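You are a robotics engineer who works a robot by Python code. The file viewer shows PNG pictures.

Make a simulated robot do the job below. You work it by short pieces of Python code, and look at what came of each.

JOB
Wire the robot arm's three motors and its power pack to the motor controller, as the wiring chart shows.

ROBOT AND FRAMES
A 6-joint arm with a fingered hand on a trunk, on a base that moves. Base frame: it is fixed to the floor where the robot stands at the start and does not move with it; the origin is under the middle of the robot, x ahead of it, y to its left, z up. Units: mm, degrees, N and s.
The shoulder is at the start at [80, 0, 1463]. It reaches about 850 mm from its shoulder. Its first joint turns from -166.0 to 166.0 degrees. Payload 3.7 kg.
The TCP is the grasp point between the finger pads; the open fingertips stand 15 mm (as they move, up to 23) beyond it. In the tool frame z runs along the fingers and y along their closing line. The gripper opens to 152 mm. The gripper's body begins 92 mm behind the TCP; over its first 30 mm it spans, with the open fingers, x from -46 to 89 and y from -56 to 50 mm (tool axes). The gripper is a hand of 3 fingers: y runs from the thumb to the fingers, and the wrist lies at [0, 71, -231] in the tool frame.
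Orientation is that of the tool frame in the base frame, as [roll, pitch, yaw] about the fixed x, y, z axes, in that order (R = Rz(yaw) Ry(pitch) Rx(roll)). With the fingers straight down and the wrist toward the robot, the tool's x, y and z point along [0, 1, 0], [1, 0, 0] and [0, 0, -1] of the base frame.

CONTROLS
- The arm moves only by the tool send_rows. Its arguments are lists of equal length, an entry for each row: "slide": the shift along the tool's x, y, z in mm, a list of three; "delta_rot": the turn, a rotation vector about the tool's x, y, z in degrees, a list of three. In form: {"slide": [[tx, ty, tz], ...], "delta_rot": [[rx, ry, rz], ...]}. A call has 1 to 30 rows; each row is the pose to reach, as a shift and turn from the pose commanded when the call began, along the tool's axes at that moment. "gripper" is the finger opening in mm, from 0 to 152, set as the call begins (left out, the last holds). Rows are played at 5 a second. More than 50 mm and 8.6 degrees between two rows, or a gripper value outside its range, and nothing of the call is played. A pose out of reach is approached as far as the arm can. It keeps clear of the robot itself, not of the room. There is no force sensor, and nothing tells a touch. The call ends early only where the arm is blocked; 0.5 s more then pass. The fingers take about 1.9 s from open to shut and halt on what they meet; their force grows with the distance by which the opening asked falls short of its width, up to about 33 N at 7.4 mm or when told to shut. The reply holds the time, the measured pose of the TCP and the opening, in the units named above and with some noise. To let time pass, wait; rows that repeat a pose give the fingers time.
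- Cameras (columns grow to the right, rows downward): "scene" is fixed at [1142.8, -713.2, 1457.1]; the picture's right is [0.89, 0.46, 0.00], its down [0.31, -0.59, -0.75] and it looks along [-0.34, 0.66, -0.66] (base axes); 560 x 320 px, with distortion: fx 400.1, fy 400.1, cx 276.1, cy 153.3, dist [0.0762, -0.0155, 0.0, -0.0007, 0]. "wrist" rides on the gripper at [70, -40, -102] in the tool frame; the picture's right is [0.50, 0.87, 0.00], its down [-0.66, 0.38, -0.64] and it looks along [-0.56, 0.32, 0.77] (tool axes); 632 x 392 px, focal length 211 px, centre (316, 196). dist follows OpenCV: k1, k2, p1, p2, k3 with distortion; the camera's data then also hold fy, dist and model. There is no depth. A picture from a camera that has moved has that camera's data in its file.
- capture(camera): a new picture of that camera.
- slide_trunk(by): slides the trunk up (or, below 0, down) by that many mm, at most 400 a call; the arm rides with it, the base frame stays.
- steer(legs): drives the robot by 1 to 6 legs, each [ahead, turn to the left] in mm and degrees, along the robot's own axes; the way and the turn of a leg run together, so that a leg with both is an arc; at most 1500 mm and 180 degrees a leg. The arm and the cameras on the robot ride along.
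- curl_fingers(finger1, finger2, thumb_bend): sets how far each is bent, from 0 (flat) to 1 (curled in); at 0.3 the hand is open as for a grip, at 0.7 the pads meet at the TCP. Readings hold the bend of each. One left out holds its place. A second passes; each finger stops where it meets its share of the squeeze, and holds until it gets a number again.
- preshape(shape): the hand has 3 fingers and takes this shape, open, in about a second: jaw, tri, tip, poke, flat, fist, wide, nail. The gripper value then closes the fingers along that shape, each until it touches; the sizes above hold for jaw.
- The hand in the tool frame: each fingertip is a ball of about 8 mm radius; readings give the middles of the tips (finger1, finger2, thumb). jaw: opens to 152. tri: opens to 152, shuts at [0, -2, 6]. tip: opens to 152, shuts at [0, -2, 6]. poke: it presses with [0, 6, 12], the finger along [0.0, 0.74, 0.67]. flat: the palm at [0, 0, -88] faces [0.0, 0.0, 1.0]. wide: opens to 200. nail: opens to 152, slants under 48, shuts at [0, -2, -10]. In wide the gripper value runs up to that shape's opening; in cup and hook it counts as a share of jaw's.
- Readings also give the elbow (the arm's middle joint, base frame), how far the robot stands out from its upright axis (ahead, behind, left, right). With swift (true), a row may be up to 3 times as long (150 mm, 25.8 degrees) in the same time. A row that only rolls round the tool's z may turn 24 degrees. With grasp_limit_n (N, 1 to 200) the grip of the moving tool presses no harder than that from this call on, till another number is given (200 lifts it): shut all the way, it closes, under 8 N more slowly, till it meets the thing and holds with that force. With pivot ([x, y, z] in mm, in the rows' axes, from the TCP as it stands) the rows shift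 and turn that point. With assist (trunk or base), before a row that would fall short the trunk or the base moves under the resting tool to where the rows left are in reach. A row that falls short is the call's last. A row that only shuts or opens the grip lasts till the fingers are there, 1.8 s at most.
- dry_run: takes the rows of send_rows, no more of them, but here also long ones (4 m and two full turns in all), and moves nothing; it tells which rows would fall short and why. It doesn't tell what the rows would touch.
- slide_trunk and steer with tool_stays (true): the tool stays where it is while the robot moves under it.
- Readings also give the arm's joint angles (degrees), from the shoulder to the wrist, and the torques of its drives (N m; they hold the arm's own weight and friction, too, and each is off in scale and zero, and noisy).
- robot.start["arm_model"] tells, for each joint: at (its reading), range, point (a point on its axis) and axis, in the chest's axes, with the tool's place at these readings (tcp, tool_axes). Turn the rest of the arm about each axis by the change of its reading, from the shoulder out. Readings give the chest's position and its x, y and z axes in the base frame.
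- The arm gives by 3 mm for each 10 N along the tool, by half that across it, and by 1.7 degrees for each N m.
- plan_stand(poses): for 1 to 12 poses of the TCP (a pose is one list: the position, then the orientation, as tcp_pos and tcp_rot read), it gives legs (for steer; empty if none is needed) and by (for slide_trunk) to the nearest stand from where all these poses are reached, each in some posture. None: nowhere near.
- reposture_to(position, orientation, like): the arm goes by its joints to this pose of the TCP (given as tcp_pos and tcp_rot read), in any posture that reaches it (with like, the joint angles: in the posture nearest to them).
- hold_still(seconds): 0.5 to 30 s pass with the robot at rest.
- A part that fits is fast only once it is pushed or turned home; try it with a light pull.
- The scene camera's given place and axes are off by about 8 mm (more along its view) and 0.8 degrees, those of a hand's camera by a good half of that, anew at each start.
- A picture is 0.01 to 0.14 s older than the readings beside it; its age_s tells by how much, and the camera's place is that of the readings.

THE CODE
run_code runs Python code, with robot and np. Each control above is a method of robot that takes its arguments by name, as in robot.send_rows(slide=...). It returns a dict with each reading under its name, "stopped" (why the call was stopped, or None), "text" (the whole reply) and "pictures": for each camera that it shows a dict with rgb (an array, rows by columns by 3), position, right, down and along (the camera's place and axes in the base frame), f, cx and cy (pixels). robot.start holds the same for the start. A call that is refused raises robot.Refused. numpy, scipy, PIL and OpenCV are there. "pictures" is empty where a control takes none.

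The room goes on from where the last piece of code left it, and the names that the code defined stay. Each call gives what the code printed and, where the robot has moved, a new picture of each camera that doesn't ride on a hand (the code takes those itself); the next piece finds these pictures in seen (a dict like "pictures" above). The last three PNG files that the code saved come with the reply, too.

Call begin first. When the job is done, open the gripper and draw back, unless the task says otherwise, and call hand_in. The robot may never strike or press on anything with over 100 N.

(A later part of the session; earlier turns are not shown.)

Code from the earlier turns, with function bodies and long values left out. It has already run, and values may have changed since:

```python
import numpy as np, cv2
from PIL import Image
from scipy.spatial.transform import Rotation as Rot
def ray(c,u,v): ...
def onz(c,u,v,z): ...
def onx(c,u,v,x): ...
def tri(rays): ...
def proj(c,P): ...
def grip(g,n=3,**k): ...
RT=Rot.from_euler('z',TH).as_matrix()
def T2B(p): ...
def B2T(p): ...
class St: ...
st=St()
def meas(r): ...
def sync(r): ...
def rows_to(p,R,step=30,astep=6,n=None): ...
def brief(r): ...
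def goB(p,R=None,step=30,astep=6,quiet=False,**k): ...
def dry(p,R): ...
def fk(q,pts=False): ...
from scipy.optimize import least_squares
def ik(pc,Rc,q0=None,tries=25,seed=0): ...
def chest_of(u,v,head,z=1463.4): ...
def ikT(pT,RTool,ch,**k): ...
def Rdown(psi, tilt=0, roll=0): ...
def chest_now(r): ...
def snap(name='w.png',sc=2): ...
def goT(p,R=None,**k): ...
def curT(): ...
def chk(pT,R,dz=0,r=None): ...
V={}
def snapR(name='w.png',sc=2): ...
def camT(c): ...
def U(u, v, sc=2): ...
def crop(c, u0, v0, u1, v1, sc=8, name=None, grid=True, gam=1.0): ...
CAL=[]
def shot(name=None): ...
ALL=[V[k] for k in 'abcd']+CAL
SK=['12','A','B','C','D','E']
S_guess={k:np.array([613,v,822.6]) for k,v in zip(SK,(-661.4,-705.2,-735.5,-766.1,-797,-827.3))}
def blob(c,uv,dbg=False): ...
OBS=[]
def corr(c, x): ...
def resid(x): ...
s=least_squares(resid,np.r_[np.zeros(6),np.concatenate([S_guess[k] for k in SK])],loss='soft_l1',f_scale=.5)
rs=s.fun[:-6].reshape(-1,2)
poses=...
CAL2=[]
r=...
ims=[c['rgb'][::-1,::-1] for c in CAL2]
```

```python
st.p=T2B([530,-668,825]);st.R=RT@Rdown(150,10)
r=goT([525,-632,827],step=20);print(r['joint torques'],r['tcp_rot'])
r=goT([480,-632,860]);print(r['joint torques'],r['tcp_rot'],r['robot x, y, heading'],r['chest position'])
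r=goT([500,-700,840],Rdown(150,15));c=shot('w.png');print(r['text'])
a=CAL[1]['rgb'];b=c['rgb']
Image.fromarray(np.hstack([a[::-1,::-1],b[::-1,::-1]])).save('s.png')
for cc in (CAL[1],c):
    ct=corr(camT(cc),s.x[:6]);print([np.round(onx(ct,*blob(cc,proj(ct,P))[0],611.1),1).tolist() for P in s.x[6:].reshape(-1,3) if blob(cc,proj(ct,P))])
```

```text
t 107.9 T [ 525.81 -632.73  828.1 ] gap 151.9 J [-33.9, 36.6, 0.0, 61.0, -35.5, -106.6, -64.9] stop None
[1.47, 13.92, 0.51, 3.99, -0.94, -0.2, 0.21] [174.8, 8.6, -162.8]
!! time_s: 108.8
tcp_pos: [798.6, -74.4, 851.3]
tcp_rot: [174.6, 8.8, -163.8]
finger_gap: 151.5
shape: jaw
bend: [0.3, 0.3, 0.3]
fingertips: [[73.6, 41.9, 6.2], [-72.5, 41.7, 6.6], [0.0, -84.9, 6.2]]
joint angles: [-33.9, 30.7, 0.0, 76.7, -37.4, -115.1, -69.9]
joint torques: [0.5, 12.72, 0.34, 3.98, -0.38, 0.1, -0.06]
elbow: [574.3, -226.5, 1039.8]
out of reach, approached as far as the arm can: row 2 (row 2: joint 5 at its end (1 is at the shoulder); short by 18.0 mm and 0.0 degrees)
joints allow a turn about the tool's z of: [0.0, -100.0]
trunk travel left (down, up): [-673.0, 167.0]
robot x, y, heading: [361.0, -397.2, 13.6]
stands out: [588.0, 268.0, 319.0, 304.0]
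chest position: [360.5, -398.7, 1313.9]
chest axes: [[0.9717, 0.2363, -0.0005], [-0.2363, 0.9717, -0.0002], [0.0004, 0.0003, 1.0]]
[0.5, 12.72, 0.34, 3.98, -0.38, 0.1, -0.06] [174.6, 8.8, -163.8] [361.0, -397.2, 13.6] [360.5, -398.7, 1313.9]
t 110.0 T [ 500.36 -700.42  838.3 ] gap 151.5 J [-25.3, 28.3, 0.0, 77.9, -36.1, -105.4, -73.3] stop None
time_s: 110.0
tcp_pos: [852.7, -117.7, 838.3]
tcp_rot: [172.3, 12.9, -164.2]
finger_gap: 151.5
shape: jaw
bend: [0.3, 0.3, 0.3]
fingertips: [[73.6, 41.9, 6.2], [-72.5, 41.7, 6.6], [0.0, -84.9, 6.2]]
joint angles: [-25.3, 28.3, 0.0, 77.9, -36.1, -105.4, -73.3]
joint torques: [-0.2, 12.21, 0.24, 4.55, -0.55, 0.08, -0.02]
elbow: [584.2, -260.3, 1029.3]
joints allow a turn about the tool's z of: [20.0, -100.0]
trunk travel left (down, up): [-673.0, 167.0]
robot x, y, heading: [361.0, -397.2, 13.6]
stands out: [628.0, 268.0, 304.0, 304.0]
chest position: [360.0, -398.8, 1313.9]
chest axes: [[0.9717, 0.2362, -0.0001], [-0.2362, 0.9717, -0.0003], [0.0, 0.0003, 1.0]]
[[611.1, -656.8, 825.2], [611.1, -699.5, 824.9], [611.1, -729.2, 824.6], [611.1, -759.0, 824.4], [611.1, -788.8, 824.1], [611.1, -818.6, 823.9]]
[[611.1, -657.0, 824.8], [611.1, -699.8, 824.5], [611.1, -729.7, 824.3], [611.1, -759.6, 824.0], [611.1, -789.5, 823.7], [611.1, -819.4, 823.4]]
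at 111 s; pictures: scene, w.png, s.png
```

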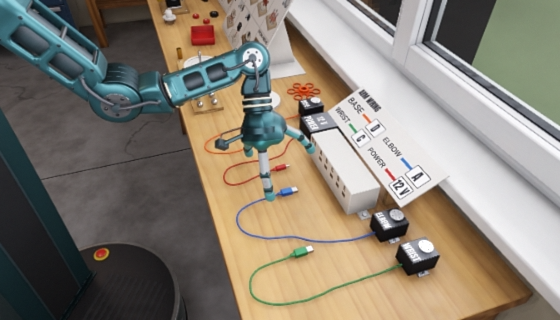

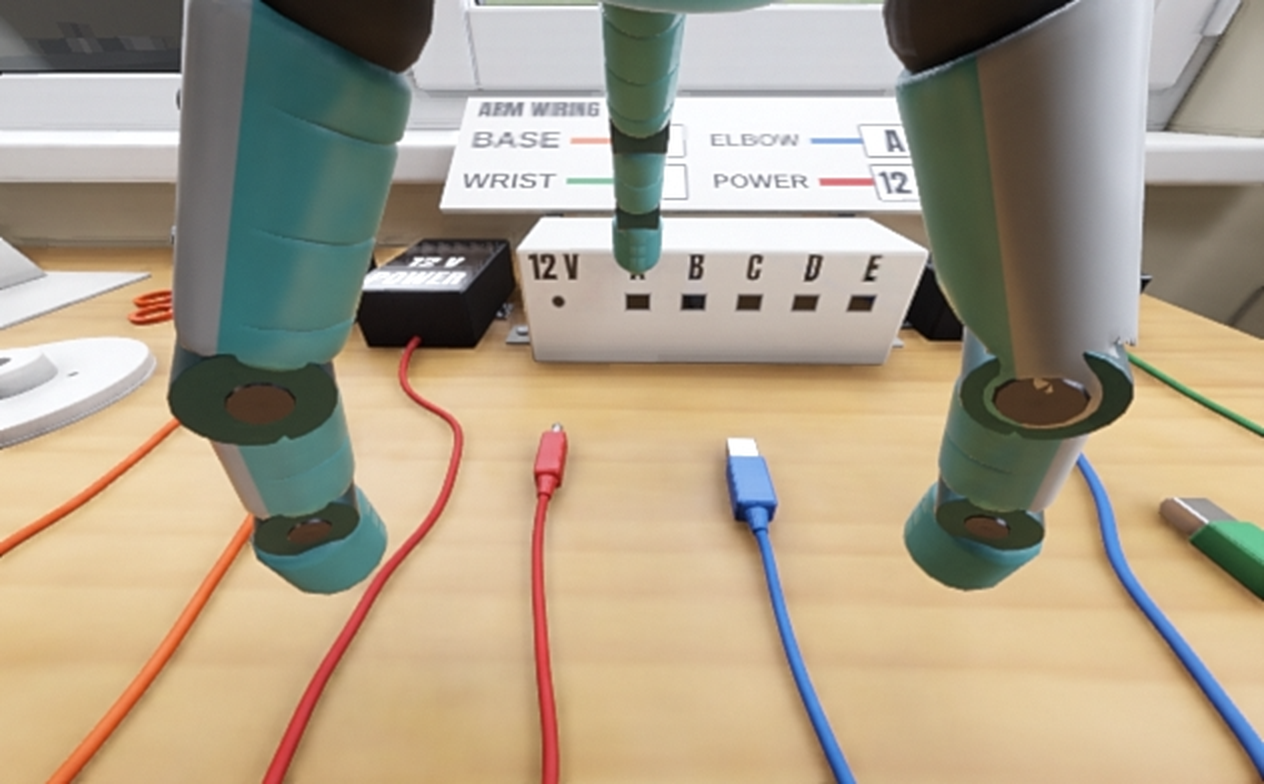

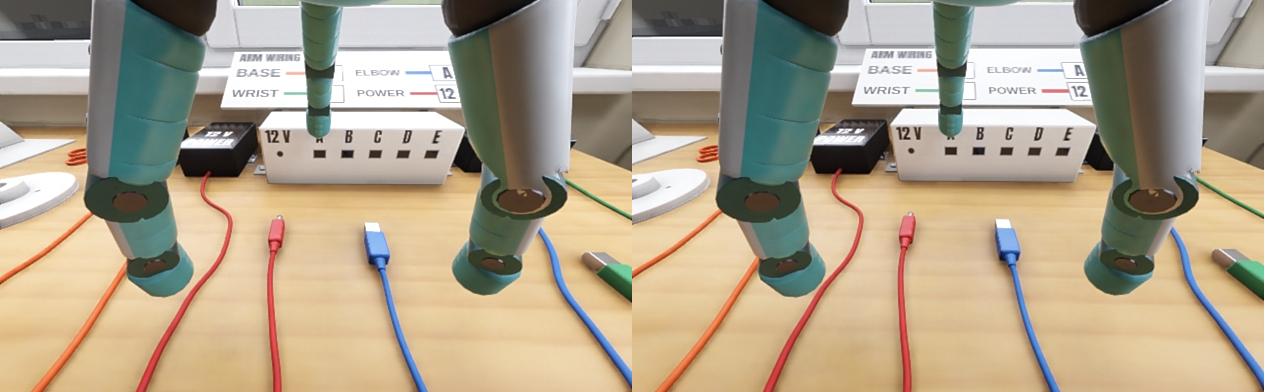

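```python
ALL=[V[k] for k in 'abcd']+CAL+CAL2[:5]+[c]
X0=s.x[:6].copy();SP=s.x[6:].reshape(-1,3).copy()
OBS=[]
for i,cc in enumerate(ALL):
    ct=corr(camT(cc),X0)
    for j in range(6):
        b=blob(cc,proj(ct,SP[j]))
        if b is not None: OBS.append((i,j,b[0]))
print(len(OBS))
# sift tracks
sift=cv2.SIFT_create(contrastThreshold=0.02)
stack=np.array([cc['rgb'] for cc in ALL]).astype(float)
mask=np.full((392,632),255,np.uint8)
for poly in ([(80,0),(222,0),(200,130),(198,300),(120,302),(78,200)],[(295,0),(395,0),(345,20),(335,142),(300,142)],[(436,0),(582,0),(575,220),(530,300),(448,300),(470,160)]):
    cv2.fillPoly(mask,[np.array(poly)],0)
mask=np.ascontiguousarray(mask[::-1,::-1])
KP=[]
for cc in ALL:
    g=cv2.cvtColor(cc['rgb'],cv2.COLOR_RGB2GRAY)
    k,d=sift.detectAndCompute(g,mask);KP.append((np.array([q.pt for q in k])-0.25,d))
CS=[corr(camT(cc),X0) for cc in ALL]
par={}
def fnd(a):
    while par.setdefault(a,a)!=a:a=par[a]
    return a
bf=cv2.BFMatcher()
for i in range(len(ALL)):
  for j in range(i+1,len(ALL)):
    for m,n in bf.knnMatch(KP[i][1],KP[j][1],k=2):
        if m.distance<.7*n.distance:
            ra,rb=ray(CS[i],*KP[i][0][m.queryIdx]),ray(CS[j],*KP[j][0][m.trainIdx])
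            P,e=tri([ra,rb]);dd=np.linalg.norm(P-ra[0])
            if max(e)<dd*0.006+.3 and (P-ra[0])@ra[1]>60: par[fnd((i,m.queryIdx))]=fnd((j,m.trainIdx))
G={}
for a in list(par):G.setdefault(fnd(a),[]).append(a)
TR=[]
for g in G.values():
    d={}
    for i,k in g:d[i]=KP[i][0][k]
    if len(d)<4:continue
    P,e=tri([ray(CS[i],*uv) for i,uv in d.items()])
    er=[np.linalg.norm(proj(CS[i],P)-uv) for i,uv in d.items()]
    if max(er)<2.5 and P[0]<1100: TR.append((P,d))
print(len(TR),[sum(i in d for P,d in TR) for i in range(len(ALL))])
from scipy.sparse import lil_matrix
nv=len(ALL)
OI=np.array([o[0] for o in OBS]+[i for P,d in TR for i in d]);OJ=np.array([o[1] for o in OBS]+[6+n for n,(P,d) in enumerate(TR) for i in d]);OUV=np.array([o[2] for o in OBS]+[uv for P,d in TR for uv in d.values()])
OW=np.where(OJ<6,1/.15,1/.4)
CT=[camT(cc) for cc in ALL]
def sockets(y): # u of C, v of C, z, yaw deg, pitch, gap12
    o=np.array([2*y[4]+y[5],2*y[4],y[4],0,-y[4],-2*y[4]]);a=np.radians(y[3])
    return np.c_[y[0]-o*np.sin(a),y[1]+o*np.cos(a),np.full(6,y[2])]
def resB(x):
    he=x[:6];pv=x[12:12+6*nv].reshape(-1,6);P=np.vstack([sockets(x[6:12]),x[12+6*nv:].reshape(-1,3)])
    cs=[corr(CT[i],he+pv[i]) for i in range(nv)]
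    O=np.array([k['position'] for k in cs]);M=np.array([[k['right'],k['down'],k['along']] for k in cs])
    q=np.einsum('nij,nj->ni',M[OI],P[OJ]-O[OI]);uv=211.2*q[:,:2]/q[:,2:]+[316,196]
    return np.r_[((uv-OUV)*OW[:,None]).ravel(),(pv/[.6,.6,.6,.15,.15,.15]).ravel(),he/[3,3,3,.6,.6,.6]]
x0=np.r_[X0,[611,-759.4,824,0,30,42.6],np.zeros(6*nv),np.concatenate([P for P,d in TR])]
sb=least_squares(resB,x0,loss='soft_l1',max_nfev=25)
HE=sb.x[:6];print('HE',HE,'\nsock',sb.x[6:12]);PV=sb.x[12:12+6*nv].reshape(-1,6);print(PV)
cov=np.linalg.inv(sb.jac.T@sb.jac);print('sd',np.sqrt(np.diag(cov))[:12])
rr=sb.fun[:2*len(OI)].reshape(-1,2)/OW[:,None];print(rr[OJ<6].std(0),rr[OJ>=6].std(0))
```

```text
83
154 [79, 62, 53, 67, 90, 82, 46, 38, 36, 65, 89, 21, 19, 12, 32, 18, 84]
HE [ 4.38 -2.31  2.02 -0.2  -0.19  0.34] 
sock [ 609.68 -760.46  822.31   -1.23   30.03   43.07]
[[ 0.56 -0.24  0.47  0.09  0.14  0.02]
 [ 1.76 -0.16  0.01 -0.   -0.06 -0.08]
 [ 0.16 -0.05  0.09 -0.02 -0.06  0.04]
 [-0.61  0.36 -0.34  0.08 -0.12 -0.08]
 [ 0.21  0.55  0.37  0.05  0.1  -0.05]
 [-0.82 -0.12  0.29  0.    0.04  0.03]
 [-0.55 -0.22 -0.15 -0.01 -0.11  0.01]
 [-0.89  0.47  0.8  -0.12 -0.03  0.02]
 [ 0.65 -0.06 -1.08  0.03 -0.    0.02]
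 [ 0.03  0.89 -0.21  0.04 -0.12  0.03]
 [-0.04  0.44 -0.01 -0.04  0.03 -0.03]
 [ 0.41 -0.09  1.2   0.    0.04  0.05]
 [-0.72 -0.23 -0.15 -0.03 -0.03 -0.02]
 [ 0.42 -0.96 -0.22  0.15  0.02  0.02]
 [ 0.01  0.13 -0.76 -0.08  0.18  0.02]
 [ 0.4  -0.77 -0.83 -0.04 -0.05 -0.01]
 [-0.56 -0.04  0.91 -0.09  0.06  0.01]]
sd [0.83 1.09 1.3  0.15 0.13 0.12 0.85 0.72 1.45 0.2  0.1  0.16]
[0.05 0.05] [0.39 0.35]
at 111 s; pictures: none, as the robot has not moved
```

```python
CB=[corr(CT[i],HE+PV[i]) for i in range(nv)]
SOCK=dict(zip(SK,sockets(sb.x[6:12])));print(SOCK)
def rp(c,P):
    u,v=proj(c,P);return np.array([631-u,391-v])
def rray(c,u,v): return ray(c,631-u,391-v)
def cropAt(c,P,h=32,sc=7,lines=None,gam=1.,hv=None):
    hv=hv or h
    u,v=np.round(rp(c,P)).astype(int);u=int(np.clip(u,h,632-h));v=int(np.clip(v,hv,392-hv))
    im=crop(c,u-h,v-hv,u+h,v+hv,sc,gam=gam)
    for L,col in (lines or []):
        pts=np.array([(rp(c,p)-[u-h,v-hv]+.5)*sc-.5 for p in L])
        cv2.polylines(im,[np.round(pts*16).astype(np.int32)],False,col,1,cv2.LINE_AA,4)
    return im
def sheet(ims,n,name):
    ims=list(ims)
    while len(ims)%n: ims.append(ims[0]*0)
    Image.fromarray(np.vstack([np.hstack(ims[i:i+n]) for i in range(0,len(ims),n)])).save(name)
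sheet([cropAt(CB[i],[513,-744,790]) for i in (3,5,8,11,12,14)]+[cropAt(CB[15],[513,-744,790],64,7)[::2,::2]]+[cropAt(CB[8],[473,-897,790],64,7)[::2,::2]],4,'a.png')
sheet([cropAt(CB[i],[528,-664,790],22,10) for i in (3,5,6,7,8,11,14,15)],4,'b.png')
```

```text
{'12': array([ 611.89, -657.36,  822.31]), 'A': array([ 610.97, -700.42,  822.31]), 'B': array([ 610.32, -730.44,  822.31]), 'C': array([ 609.68, -760.46,  822.31]), 'D': array([ 609.04, -790.48,  822.31]), 'E': array([ 608.39, -820.5 ,  822.31])}
at 111 s; pictures: a.png, b.png
```

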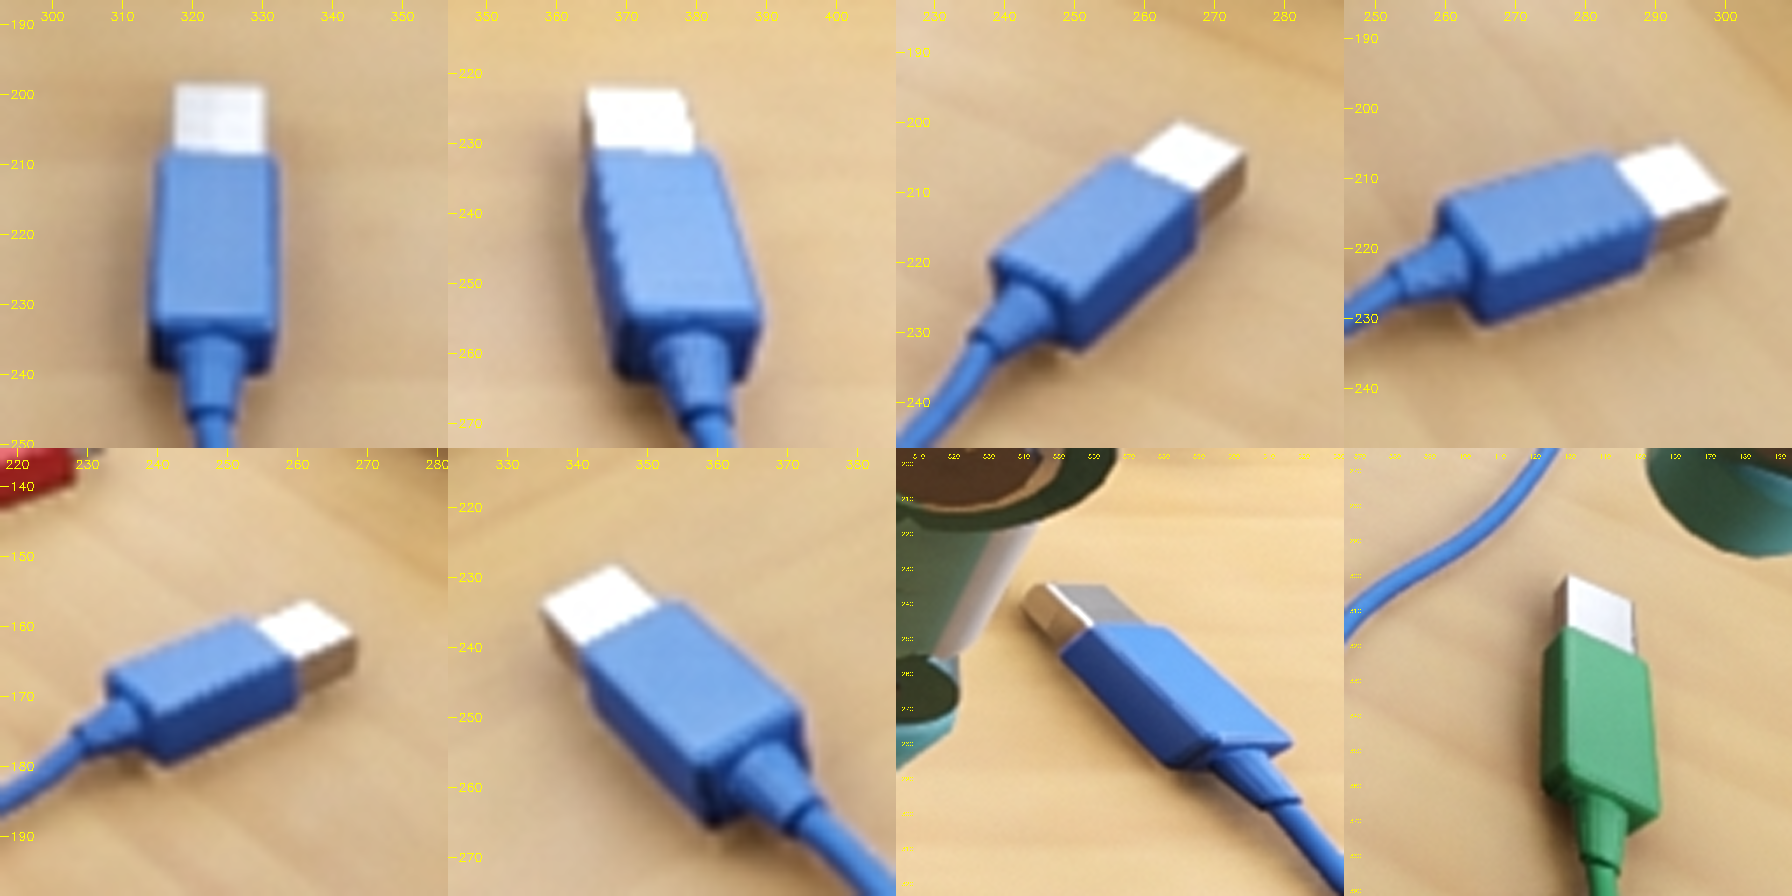

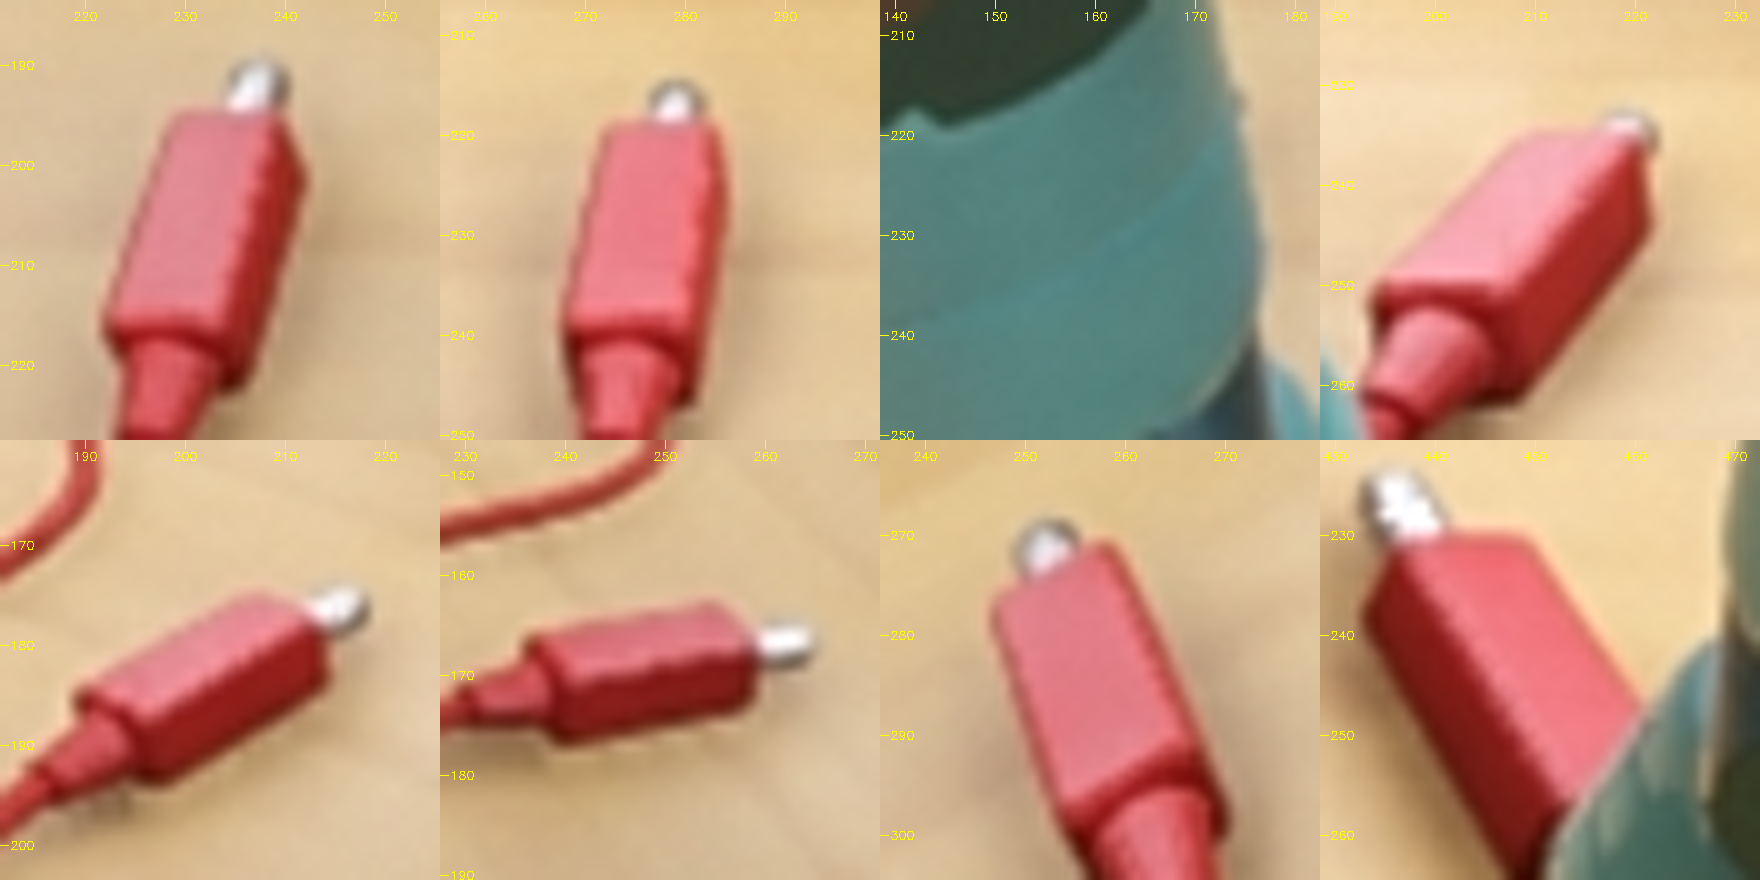

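```python
from scipy.spatial import ConvexHull
def chbox(x0,x1,w,h,ch):
    P=[]
    for sx,x in((1,x0),(-1,x1)):
        for sy in(-1,1):
            for sz in(-1,1):
                y,z=sy*w/2,sz*h/2
                P+=[[x,y-sy*ch,z-sz*ch],[x+sx*ch,y,z-sz*ch],[x+sx*ch,y-sy*ch,z]]
    return np.array(P)
def cone(x0,x1,r0,r1,n=12):
    a=np.arange(n)*2*np.pi/n
    return np.vstack([np.c_[np.full(n,x0),r0*np.cos(a),r0*np.sin(a)],np.c_[np.full(n,x1),r1*np.cos(a),r1*np.sin(a)]])
_F={}
def faces(key,P):
    if key not in _F:
        h=ConvexHull(P);d={}
        for sx,e in zip(h.simplices,h.equations): d.setdefault(tuple(np.round(e[:3],2)),set()).update(sx)
        out=[]
        for n,ix in d.items():
            ix=np.array(list(ix));n=np.array(n);Q=P[ix]-P[ix].mean(0);a=Q[0]/np.linalg.norm(Q[0]);b=np.cross(n,a)
            out.append((n/np.linalg.norm(n),ix[np.argsort(np.arctan2(Q@b,Q@a))]))
        _F[key]=out
    return _F[key]
def parts(kind,sh):
    L,W,H,l,w,h=sh[:6]
    nose=chbox(-1,l,w,h,.15) if kind=='usb' else np.vstack([cone(-1,l-.7,w/2,w/2),cone(l,l,w/2-.7,w/2-.7)[:12]])
    return [(kind+'n',nose),('b',chbox(-L,0,W,H,.8)),('r',cone(-L,-L-sh[6],sh[7],sh[8])),('c',cone(-L-sh[6],-L-sh[6]-6,2,2))]
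SS=6
def render(c,box,kind,sh,p,R):
    u0,v0,u1,v1=box;lab=np.zeros(((v1-v0)*SS,(u1-u0)*SS),np.uint8);k=0
    M=np.array([c['right'],c['down'],c['along']])
    for key,P in parts(kind,sh):
        Pw=P@R.T+p;q=(Pw-c['position'])@M.T;uv=np.array([631,391])-(211.2*q[:,:2]/q[:,2:]+[316,196])
        uv=np.round(((uv-[u0,v0]+.5)*SS-.5)*16).astype(np.int32)
        for n,ix in faces(key,P):
            k+=1
            if (R@n)@(Pw[ix[0]]-c['position'])<0: cv2.fillConvexPoly(lab,uv[ix],k,cv2.LINE_8,4)
    return lab
def design(lab):
    ks=np.unique(lab);H,W=lab.shape[0]//SS,lab.shape[1]//SS
    A=[cv2.GaussianBlur((lab==k).astype(np.float32).reshape(H,SS,W,SS).mean((1,3)),(0,0),.6) for k in ks]
    yy,xx=np.mgrid[-1:1:H*1j,-1:1:W*1j];b=A[0]
    sd=cv2.GaussianBlur(1-b,(0,0),3)
    A+= [b*xx,b*yy,b*sd,b*sd*xx,b*sd*yy]
    return np.array([a.ravel() for a in A]).T
def fitres(c,box,kind,sh,p,R,wt,show=False):
    u0,v0,u1,v1=box;im=c['rgb'][::-1,::-1][v0:v1,u0:u1].reshape(-1,3).astype(float)
    A=design(render(c,box,kind,sh,p,R));Aw=A*wt[:,None];mu=(im*wt[:,None]).sum(0)/wt.sum()
    co=np.linalg.solve(Aw.T@Aw+.03*np.eye(A.shape[1]),Aw.T@((im-mu)*wt[:,None]))
    if show: return (A@co+mu).reshape(v1-v0,u1-u0,3)
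    return ((A@co+mu-im)*wt[:,None]).ravel()
def window(c,kind,sh,p,R,m=4):
    P=np.vstack([q for k,q in parts(kind,sh)[:3]])@R.T+p;uv=np.array([rp(c,q) for q in P])
    a=np.maximum(np.floor(uv.min(0)-m).astype(int),0);b=np.minimum(np.ceil(uv.max(0)+m).astype(int),[632,392])
    box=(a[0],a[1],b[0],b[1]);mk=np.zeros((b[1]-a[1],b[0]-a[0]),np.uint8)
    cv2.fillConvexPoly(mk,cv2.convexHull(np.round(uv-a).astype(np.int32)),1)
    return box,cv2.dilate(mk,cv2.getStructuringElement(cv2.MORPH_ELLIPSE,(2*m-1,2*m-1))).ravel().astype(float)
def gn(f,x,h,it=12):
    x=np.array(x,float);r0=f(x);lam=.01
    for _ in range(it):
        J=np.array([(f(x+np.eye(len(x))[i]*h[i])-f(x-np.eye(len(x))[i]*h[i]))/2 for i in range(len(x))]).T
        H=J.T@J;ok=False
        for _ in range(5):
            d=-np.linalg.solve(H+lam*np.diag(np.diag(H))+1e-9*np.eye(len(x)),J.T@r0)
            for g in (2,1):
                r1=f(x+g*d*h)
                if r1@r1<r0@r0: x=x+g*d*h;r0=r1;ok=True;break
            if ok: lam/=3;break
            lam*=6
        if not ok or np.abs(d).max()<.03:break
    return x,np.sqrt(np.mean(r0**2))
def Rp(yaw,pitch=0,roll=0): return Rot.from_euler('xyz',[roll,-pitch,yaw],degrees=True).as_matrix()  # pitch>0: nose up
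def wire(kind,sh,p,R):
    L,W,H,l,w,h=sh[:6];out=[]
    for x0,x1,a,b,col in((-L,0,W,H,(255,255,0)),(0,l,w,h if kind=='usb' else w,(255,0,255))):
        for x in(x0,x1): out.append(([p+R@[x,sy*a/2,sz*b/2] for sy,sz in((1,1),(1,-1),(-1,-1),(-1,1),(1,1))],col))
        for sy in(1,-1):
            for sz in(1,-1): out.append(([p+R@[x,sy*a/2,sz*b/2] for x in(x0,x1)],col))
    return out
tl=tri([rray(CB[3],317.4,198.5),rray(CB[8],265,199.8),rray(CB[11],293.3,204.7),rray(CB[14],334.5,234)]);tr=tri([rray(CB[3],330.3,198.5),rray(CB[8],274.5,204),rray(CB[11],300.3,212.3),rray(CB[14],345.3,228.2)]);print(tl,tr)
print(tri([rray(CB[3],237.6,191.5),rray(CB[8],217,175.5),rray(CB[11],264,167),rray(CB[14],252,270.5)]))
```

```text
(array([ 534.28, -738.07,  791.77]), [0.2, 0.17, 0.2, 0.51]) (array([ 533.97, -749.74,  791.73]), [0.45, 0.14, 0.05, 0.37])
(array([ 547.32, -662.54,  787.94]), [0.45, 0.42, 0.23, 0.25])
at 111 s; pictures: none, as the robot has not moved
```

```python
import time
t0=time.time()
def fitplug(kind,sh,p,yaw,views,free):
    sh=np.array(sh,float)
    for rnd in range(2):
        Ws=[window(c,kind,sh,np.array(p),Rp(yaw)) for c in views]
        def f(x):
            s_=sh.copy();s_[free]=x[4:]
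            return np.concatenate([fitres(c,b,kind,s_,x[:3],Rp(x[3]),w_) for c,(b,w_) in zip(views,Ws)])
        x,e=gn(f,np.r_[p,yaw,sh[free]],np.r_[.25,.25,.25,.7,np.full(len(free),.3)],8)
        p=x[:3];yaw=x[3];sh[free]=x[4:]
    return p,yaw,sh,e
vb=[CB[i] for i in(3,5,6,8,9,11,12,14,15)]
pb_,yb,SHU,e=fitplug('usb',[25,15,10,12,12,8,9,3.8,2.7],[522,-743.6,787.8],-1.5,vb,[0,1,2,3,4,5,6,7,8]);print(pb_,yb,SHU,e,time.time()-t0)
vr=[CB[i] for i in(3,5,7,8,9,11,12,14)]
pr_,yr,SHR,e=fitplug('dc',[25,11,11,9,5.5,5.5,9,3.8,2.7],[538,-662.5,788],0,vr,[0,1,2,3,4,6,7,8]);print(pr_,yr,SHR,e,time.time()-t0)
sheet([cropAt(c,pb_+[-8,0,0],32,7,wire('usb',SHU,pb_,Rp(yb))) for c in vb[:8]],4,'a.png')
sheet([cropAt(c,pr_+[-8,0,0],22,10,wire('dc',SHR,pr_,Rp(yr))) for c in vr],4,'b.png')
```

```text
[ 522.46 -743.24  787.88] -2.860861658343643 [25.36 13.91 10.99 11.24 11.46  8.11  8.29  4.17  2.76] 8.253672321151614 51.81306028366089
[ 538.66 -662.39  787.73] 1.358142232185024 [24.97 10.01 10.3   8.96  4.94  5.5   8.25  3.93  2.71] 7.506540596770929 82.44359803199768
at 111 s; pictures: a.png, b.png
```

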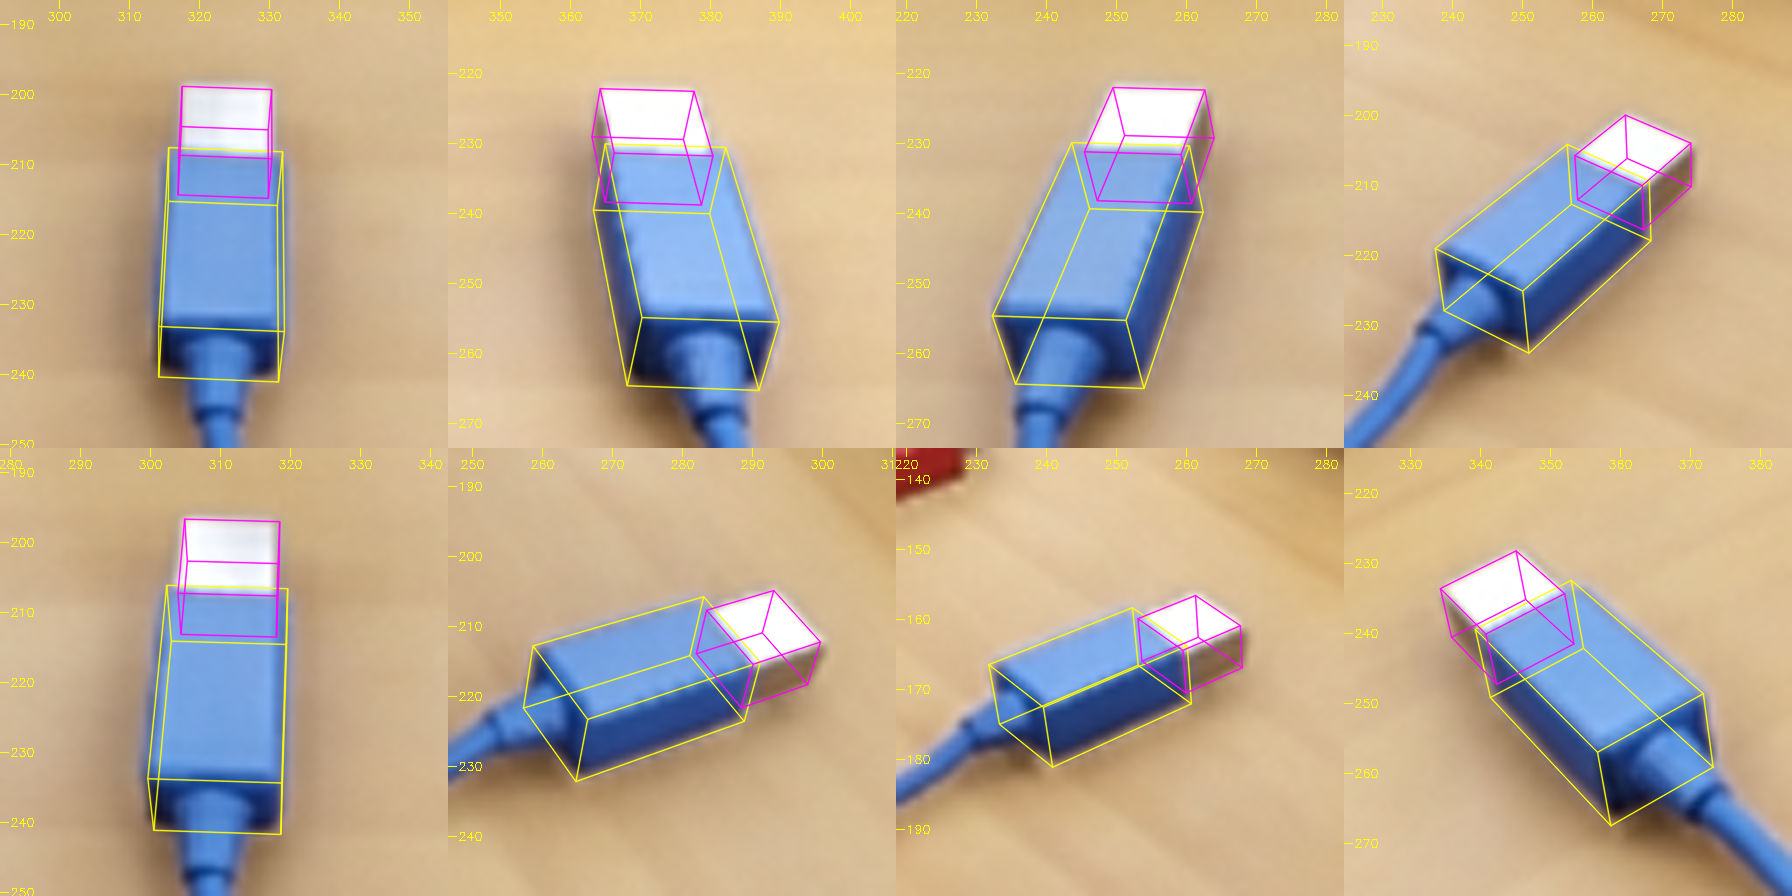

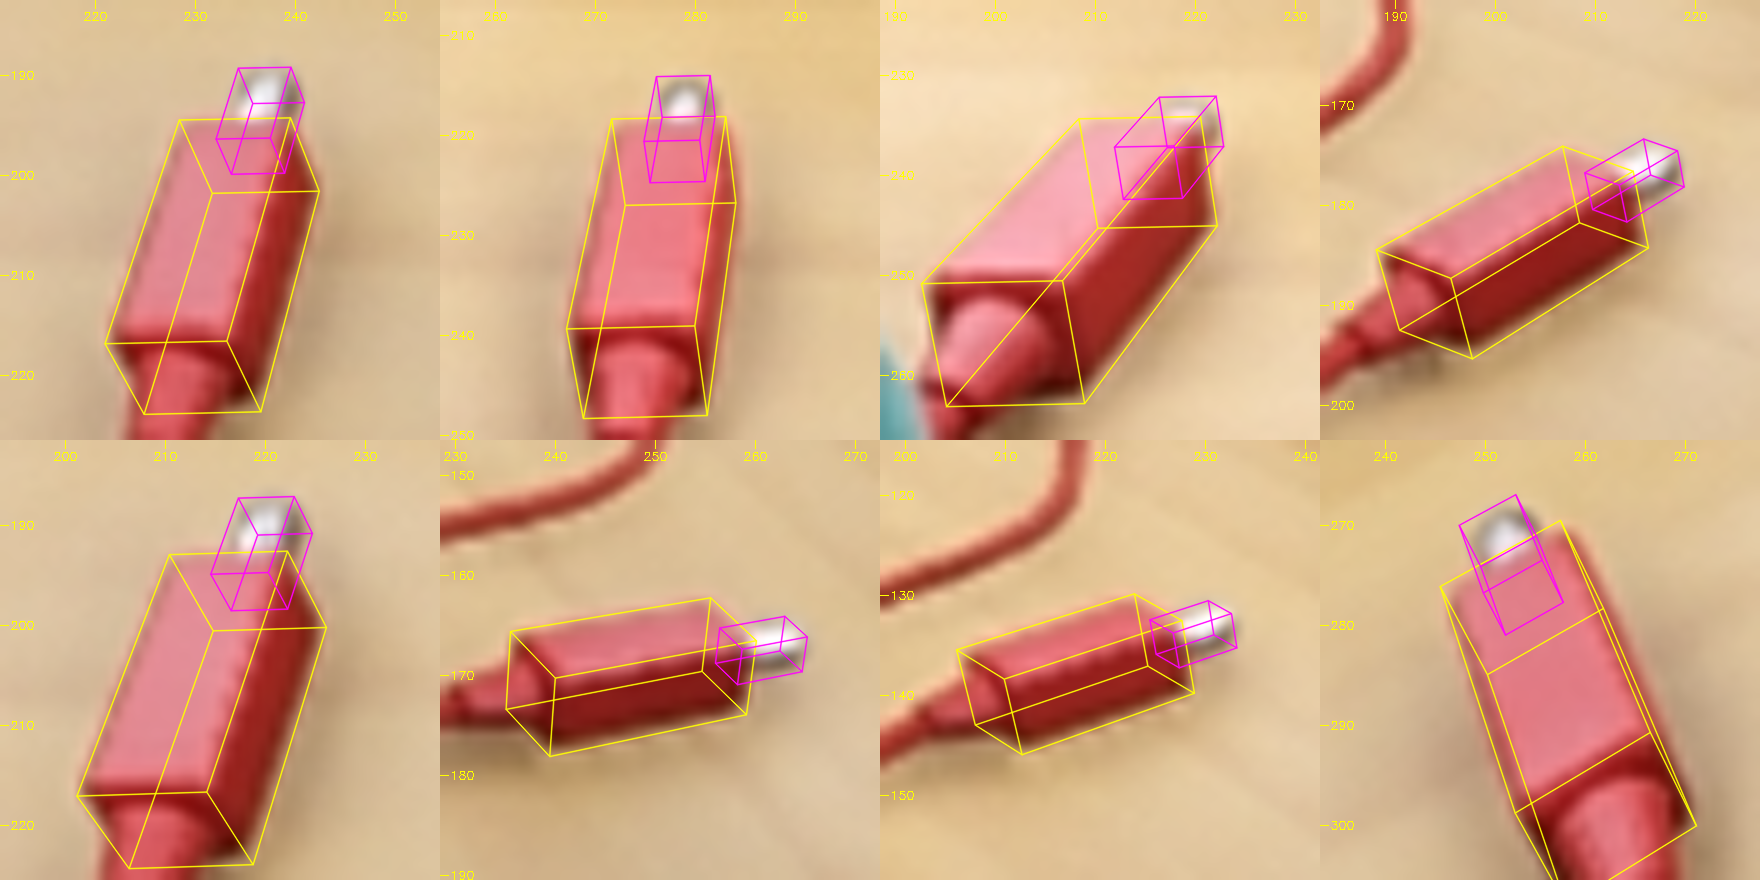

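```python
YAW=sb.x[9];RC=Rp(YAW)
def rect(c,P,hw=12,hh=9,res=.1):
    yy,zz=np.meshgrid(np.arange(hw,-hw,-res),np.arange(hh,-hh,-res))
    Q=P+yy[...,None]*RC[:,1]+zz[...,None]*RC[:,2]-c['position']
    q=Q@np.array([c['right'],c['down'],c['along']]).T
    return cv2.remap(c['rgb'],(211.2*q[...,0]/q[...,2]+316).astype(np.float32),(211.2*q[...,1]/q[...,2]+196).astype(np.float32),cv2.INTER_CUBIC).astype(float)
ims=[]
for j,k in enumerate(SK):
    a=np.mean([rect(CB[i],SOCK[k]) for i,jj,uv in OBS if jj==j],0);ims.append(a.astype(np.uint8))
    g=a[...,0];th=(np.median(g[:15])+np.median(g[80:100,110:130]))/2
    print(k,(g[85:95].mean(0)<th).sum()*.1,(g[:,115:125].mean(1)<th).sum()*.1)
ims+= [(255*(rect(CB[7],SOCK[k])/255)**.5).astype(np.uint8) for k in SK]
sheet(ims,6,'a.png')
pg0=onz(CB[13],*U(2*325.5,2*212),792);po0=onz(CB[15],*U(2*303.5,2*222),792);print(pg0,po0)
pg_,yg,_,e=fitplug('usb',SHU,[pg0[0]-11.3,pg0[1],787.9],0,[CB[i] for i in(8,12,13)],[]);print(pg_,yg,e)
po_,yo,_,e=fitplug('usb',SHU,[po0[0]-11.3,po0[1],787.9],0,[CB[i] for i in(7,11,15)],[]);print(po_,yo,e)
sheet([cropAt(CB[i],pg_+[-8,0,0],38,6,wire('usb',SHU,pg_,Rp(yg))) for i in(8,12,13)]+[cropAt(CB[i],po_+[-8,0,0],38,6,wire('usb',SHU,po_,Rp(yo))) for i in(7,11,15)],3,'b.png')
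# controller corners
for nm,pp in dict(tl=[(5,(521,252)),(3,(425,190))],tr=[(5,(926,256)),(3,(866,196))]).items():
    print(nm,[onx(CB[i],*U(*q),SOCK['C'][0]+(2.5 if nm=='tl' else -2)) for i,q in pp])
```

```text
12 6.300000000000001 6.1000000000000005
A 12.9 9.0
B 12.700000000000001 8.8
C 12.9 8.9
D 12.9 8.9
E 12.9 8.9
[ 499.11 -902.94  792.  ] [ 549.05 -556.38  792.  ]
[ 488.66 -901.8   788.03] -0.6372426961166616 8.337796649356106
[ 538.39 -556.3   788.14] 1.6229948805476468 9.706872848984842
tl [array([ 612.18, -640.86,  852.05]), array([ 612.18, -639.86,  850.68])]
tr [array([ 607.68, -843.21,  850.33]), array([ 607.68, -845.36,  849.93])]
at 111 s; pictures: a.png, b.png
```

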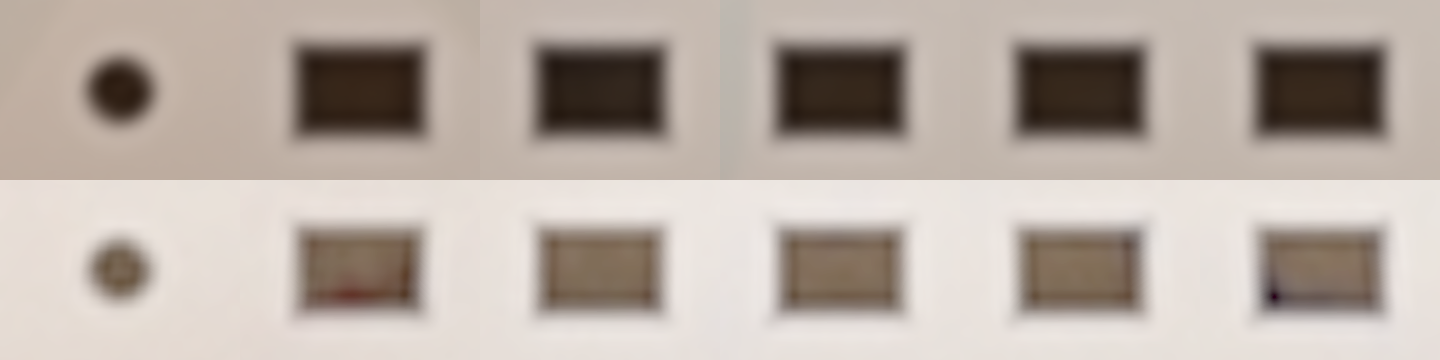

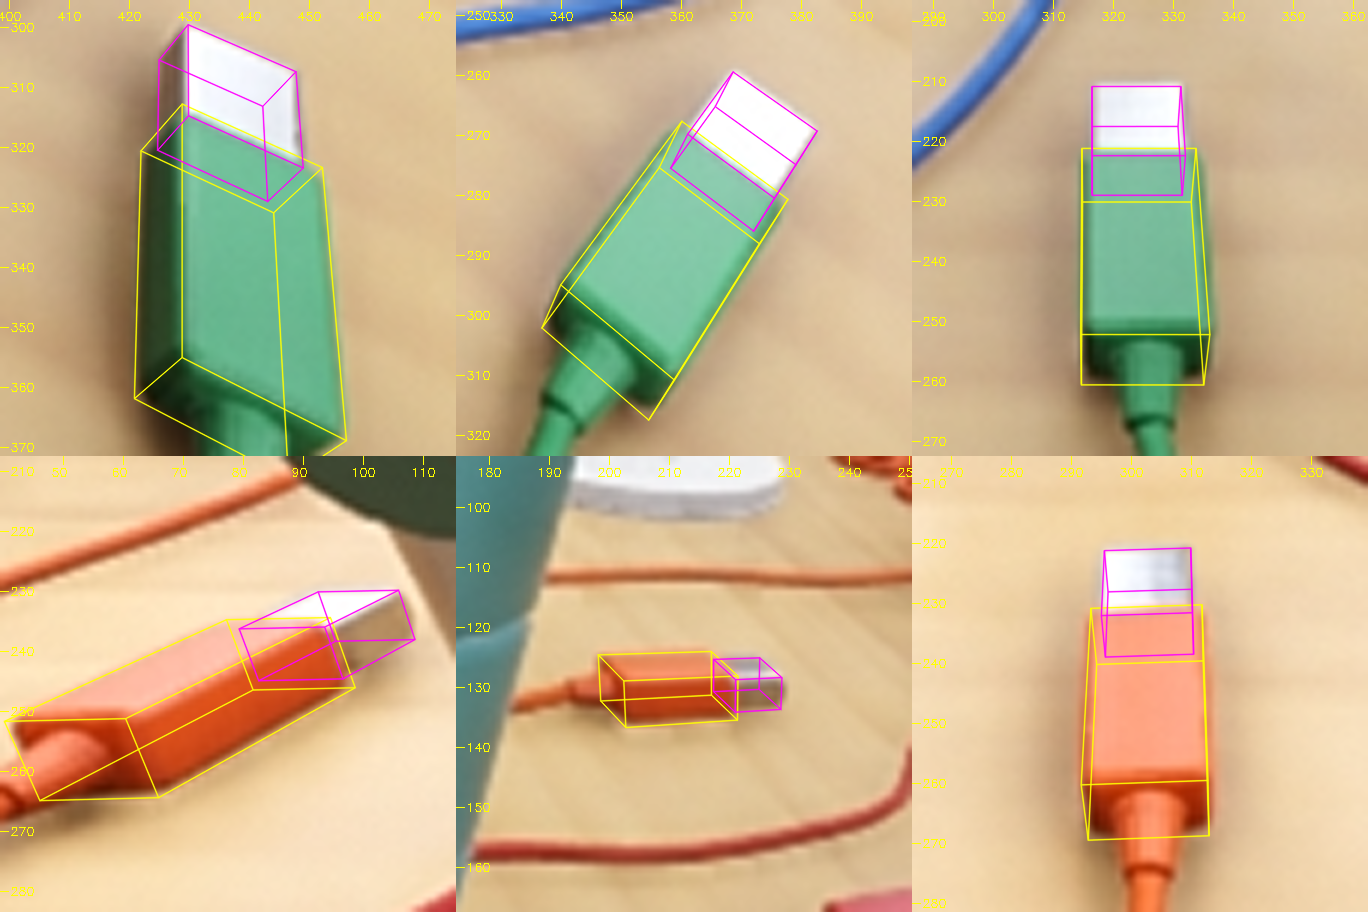

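```python
r=goT([470,-740,880],Rdown(150,22))
CTOOL=corr(dict(position=np.array([70,-40,-102.]),right=np.array([.5,.866,0]),down=np.array([-.6634,.383,-.6428]),along=np.array([-.5567,.3214,.766]),f=211.2,cx=316.,cy=196.),HE)
print(CTOOL)
FP={}
for nm,b in (('a',(1.0,0.3,0.45)),('b',(0.9,0.3,0.55)),('c0',(0.55,0.3,0.55)),('c1',(0.55,1.0,0.55)),('c',(0.63,None,0.63)),('d',(0.67,None,0.67))):
    k=dict(finger1=b[0],thumb_bend=b[2])
    if b[1] is not None:k['finger2']=b[1]
    r=robot.curl_fingers(**k);r=robot.hold_still(seconds=.5);st.last=r
    cc=robot.capture(camera='wrist')['pictures']['wrist'];d=dict(CTOOL);d['rgb']=cc['rgb'];FP[nm]=(d,np.array(r['fingertips']));print(nm,r['fingertips'],r['bend'])
def tipl(t,c):
    out=[]
    for p in t:
        n=(p-c['position']);n/=np.linalg.norm(n);a=np.cross(n,[0,0,1]);a/=np.linalg.norm(a);b=np.cross(n,a)
        out.append(([p+8*(a*np.cos(x)+b*np.sin(x)) for x in np.linspace(0,6.283,25)],(255,0,0)))
    return out
sheet([cropAt(FP[k][0],[0,0,-15],150,3,tipl(FP[k][1],CTOOL),hv=75) for k in('a','b','c','d')],2,'a.png')
```

```text
t 111.6 T [ 468.54 -740.7   879.2 ] gap 151.5 J [-18.7, 21.5, 0.0, 97.5, -34.7, -106.8, -81.6] stop None
{'position': array([ 72.6 , -36.44, -98.97]), 'right': array([ 0.49,  0.87, -0.  ]), 'down': array([-0.66,  0.38, -0.65]), 'along': array([-0.56,  0.32,  0.76]), 'f': 211.2, 'cx': 316.0, 'cy': 196.0}
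a [[-15.5, -9.4, -22.1], [-72.5, 41.7, 6.6], [-0.3, -55.8, 5.6]] [0.88, 0.3, 0.45]
b [[-16.0, -8.6, -27.8], [-72.5, 41.7, 6.6], [0.2, -29.8, 1.0]] [0.9, 0.3, 0.4]
c0 [[31.4, 17.9, 6.0], [-72.5, 41.7, 6.6], [-0.5, -36.6, 5.6]] [0.55, 0.3, 0.55]
c1 [[31.4, 17.9, 6.0], [11.8, -7.4, -16.0], [-0.5, -36.6, 5.6]] [0.55, 0.84, 0.55]
c [[18.1, 10.3, 5.2], [17.8, -10.9, -48.2], [-0.3, -14.5, 1.0]] [0.63, 1.0, 0.64]
d [[12.4, 6.4, 5.8], [17.8, -10.9, -48.2], [0.1, -8.0, 1.5]] [0.67, 1.0, 0.68]
at 122 s; pictures: scene, a.png
```

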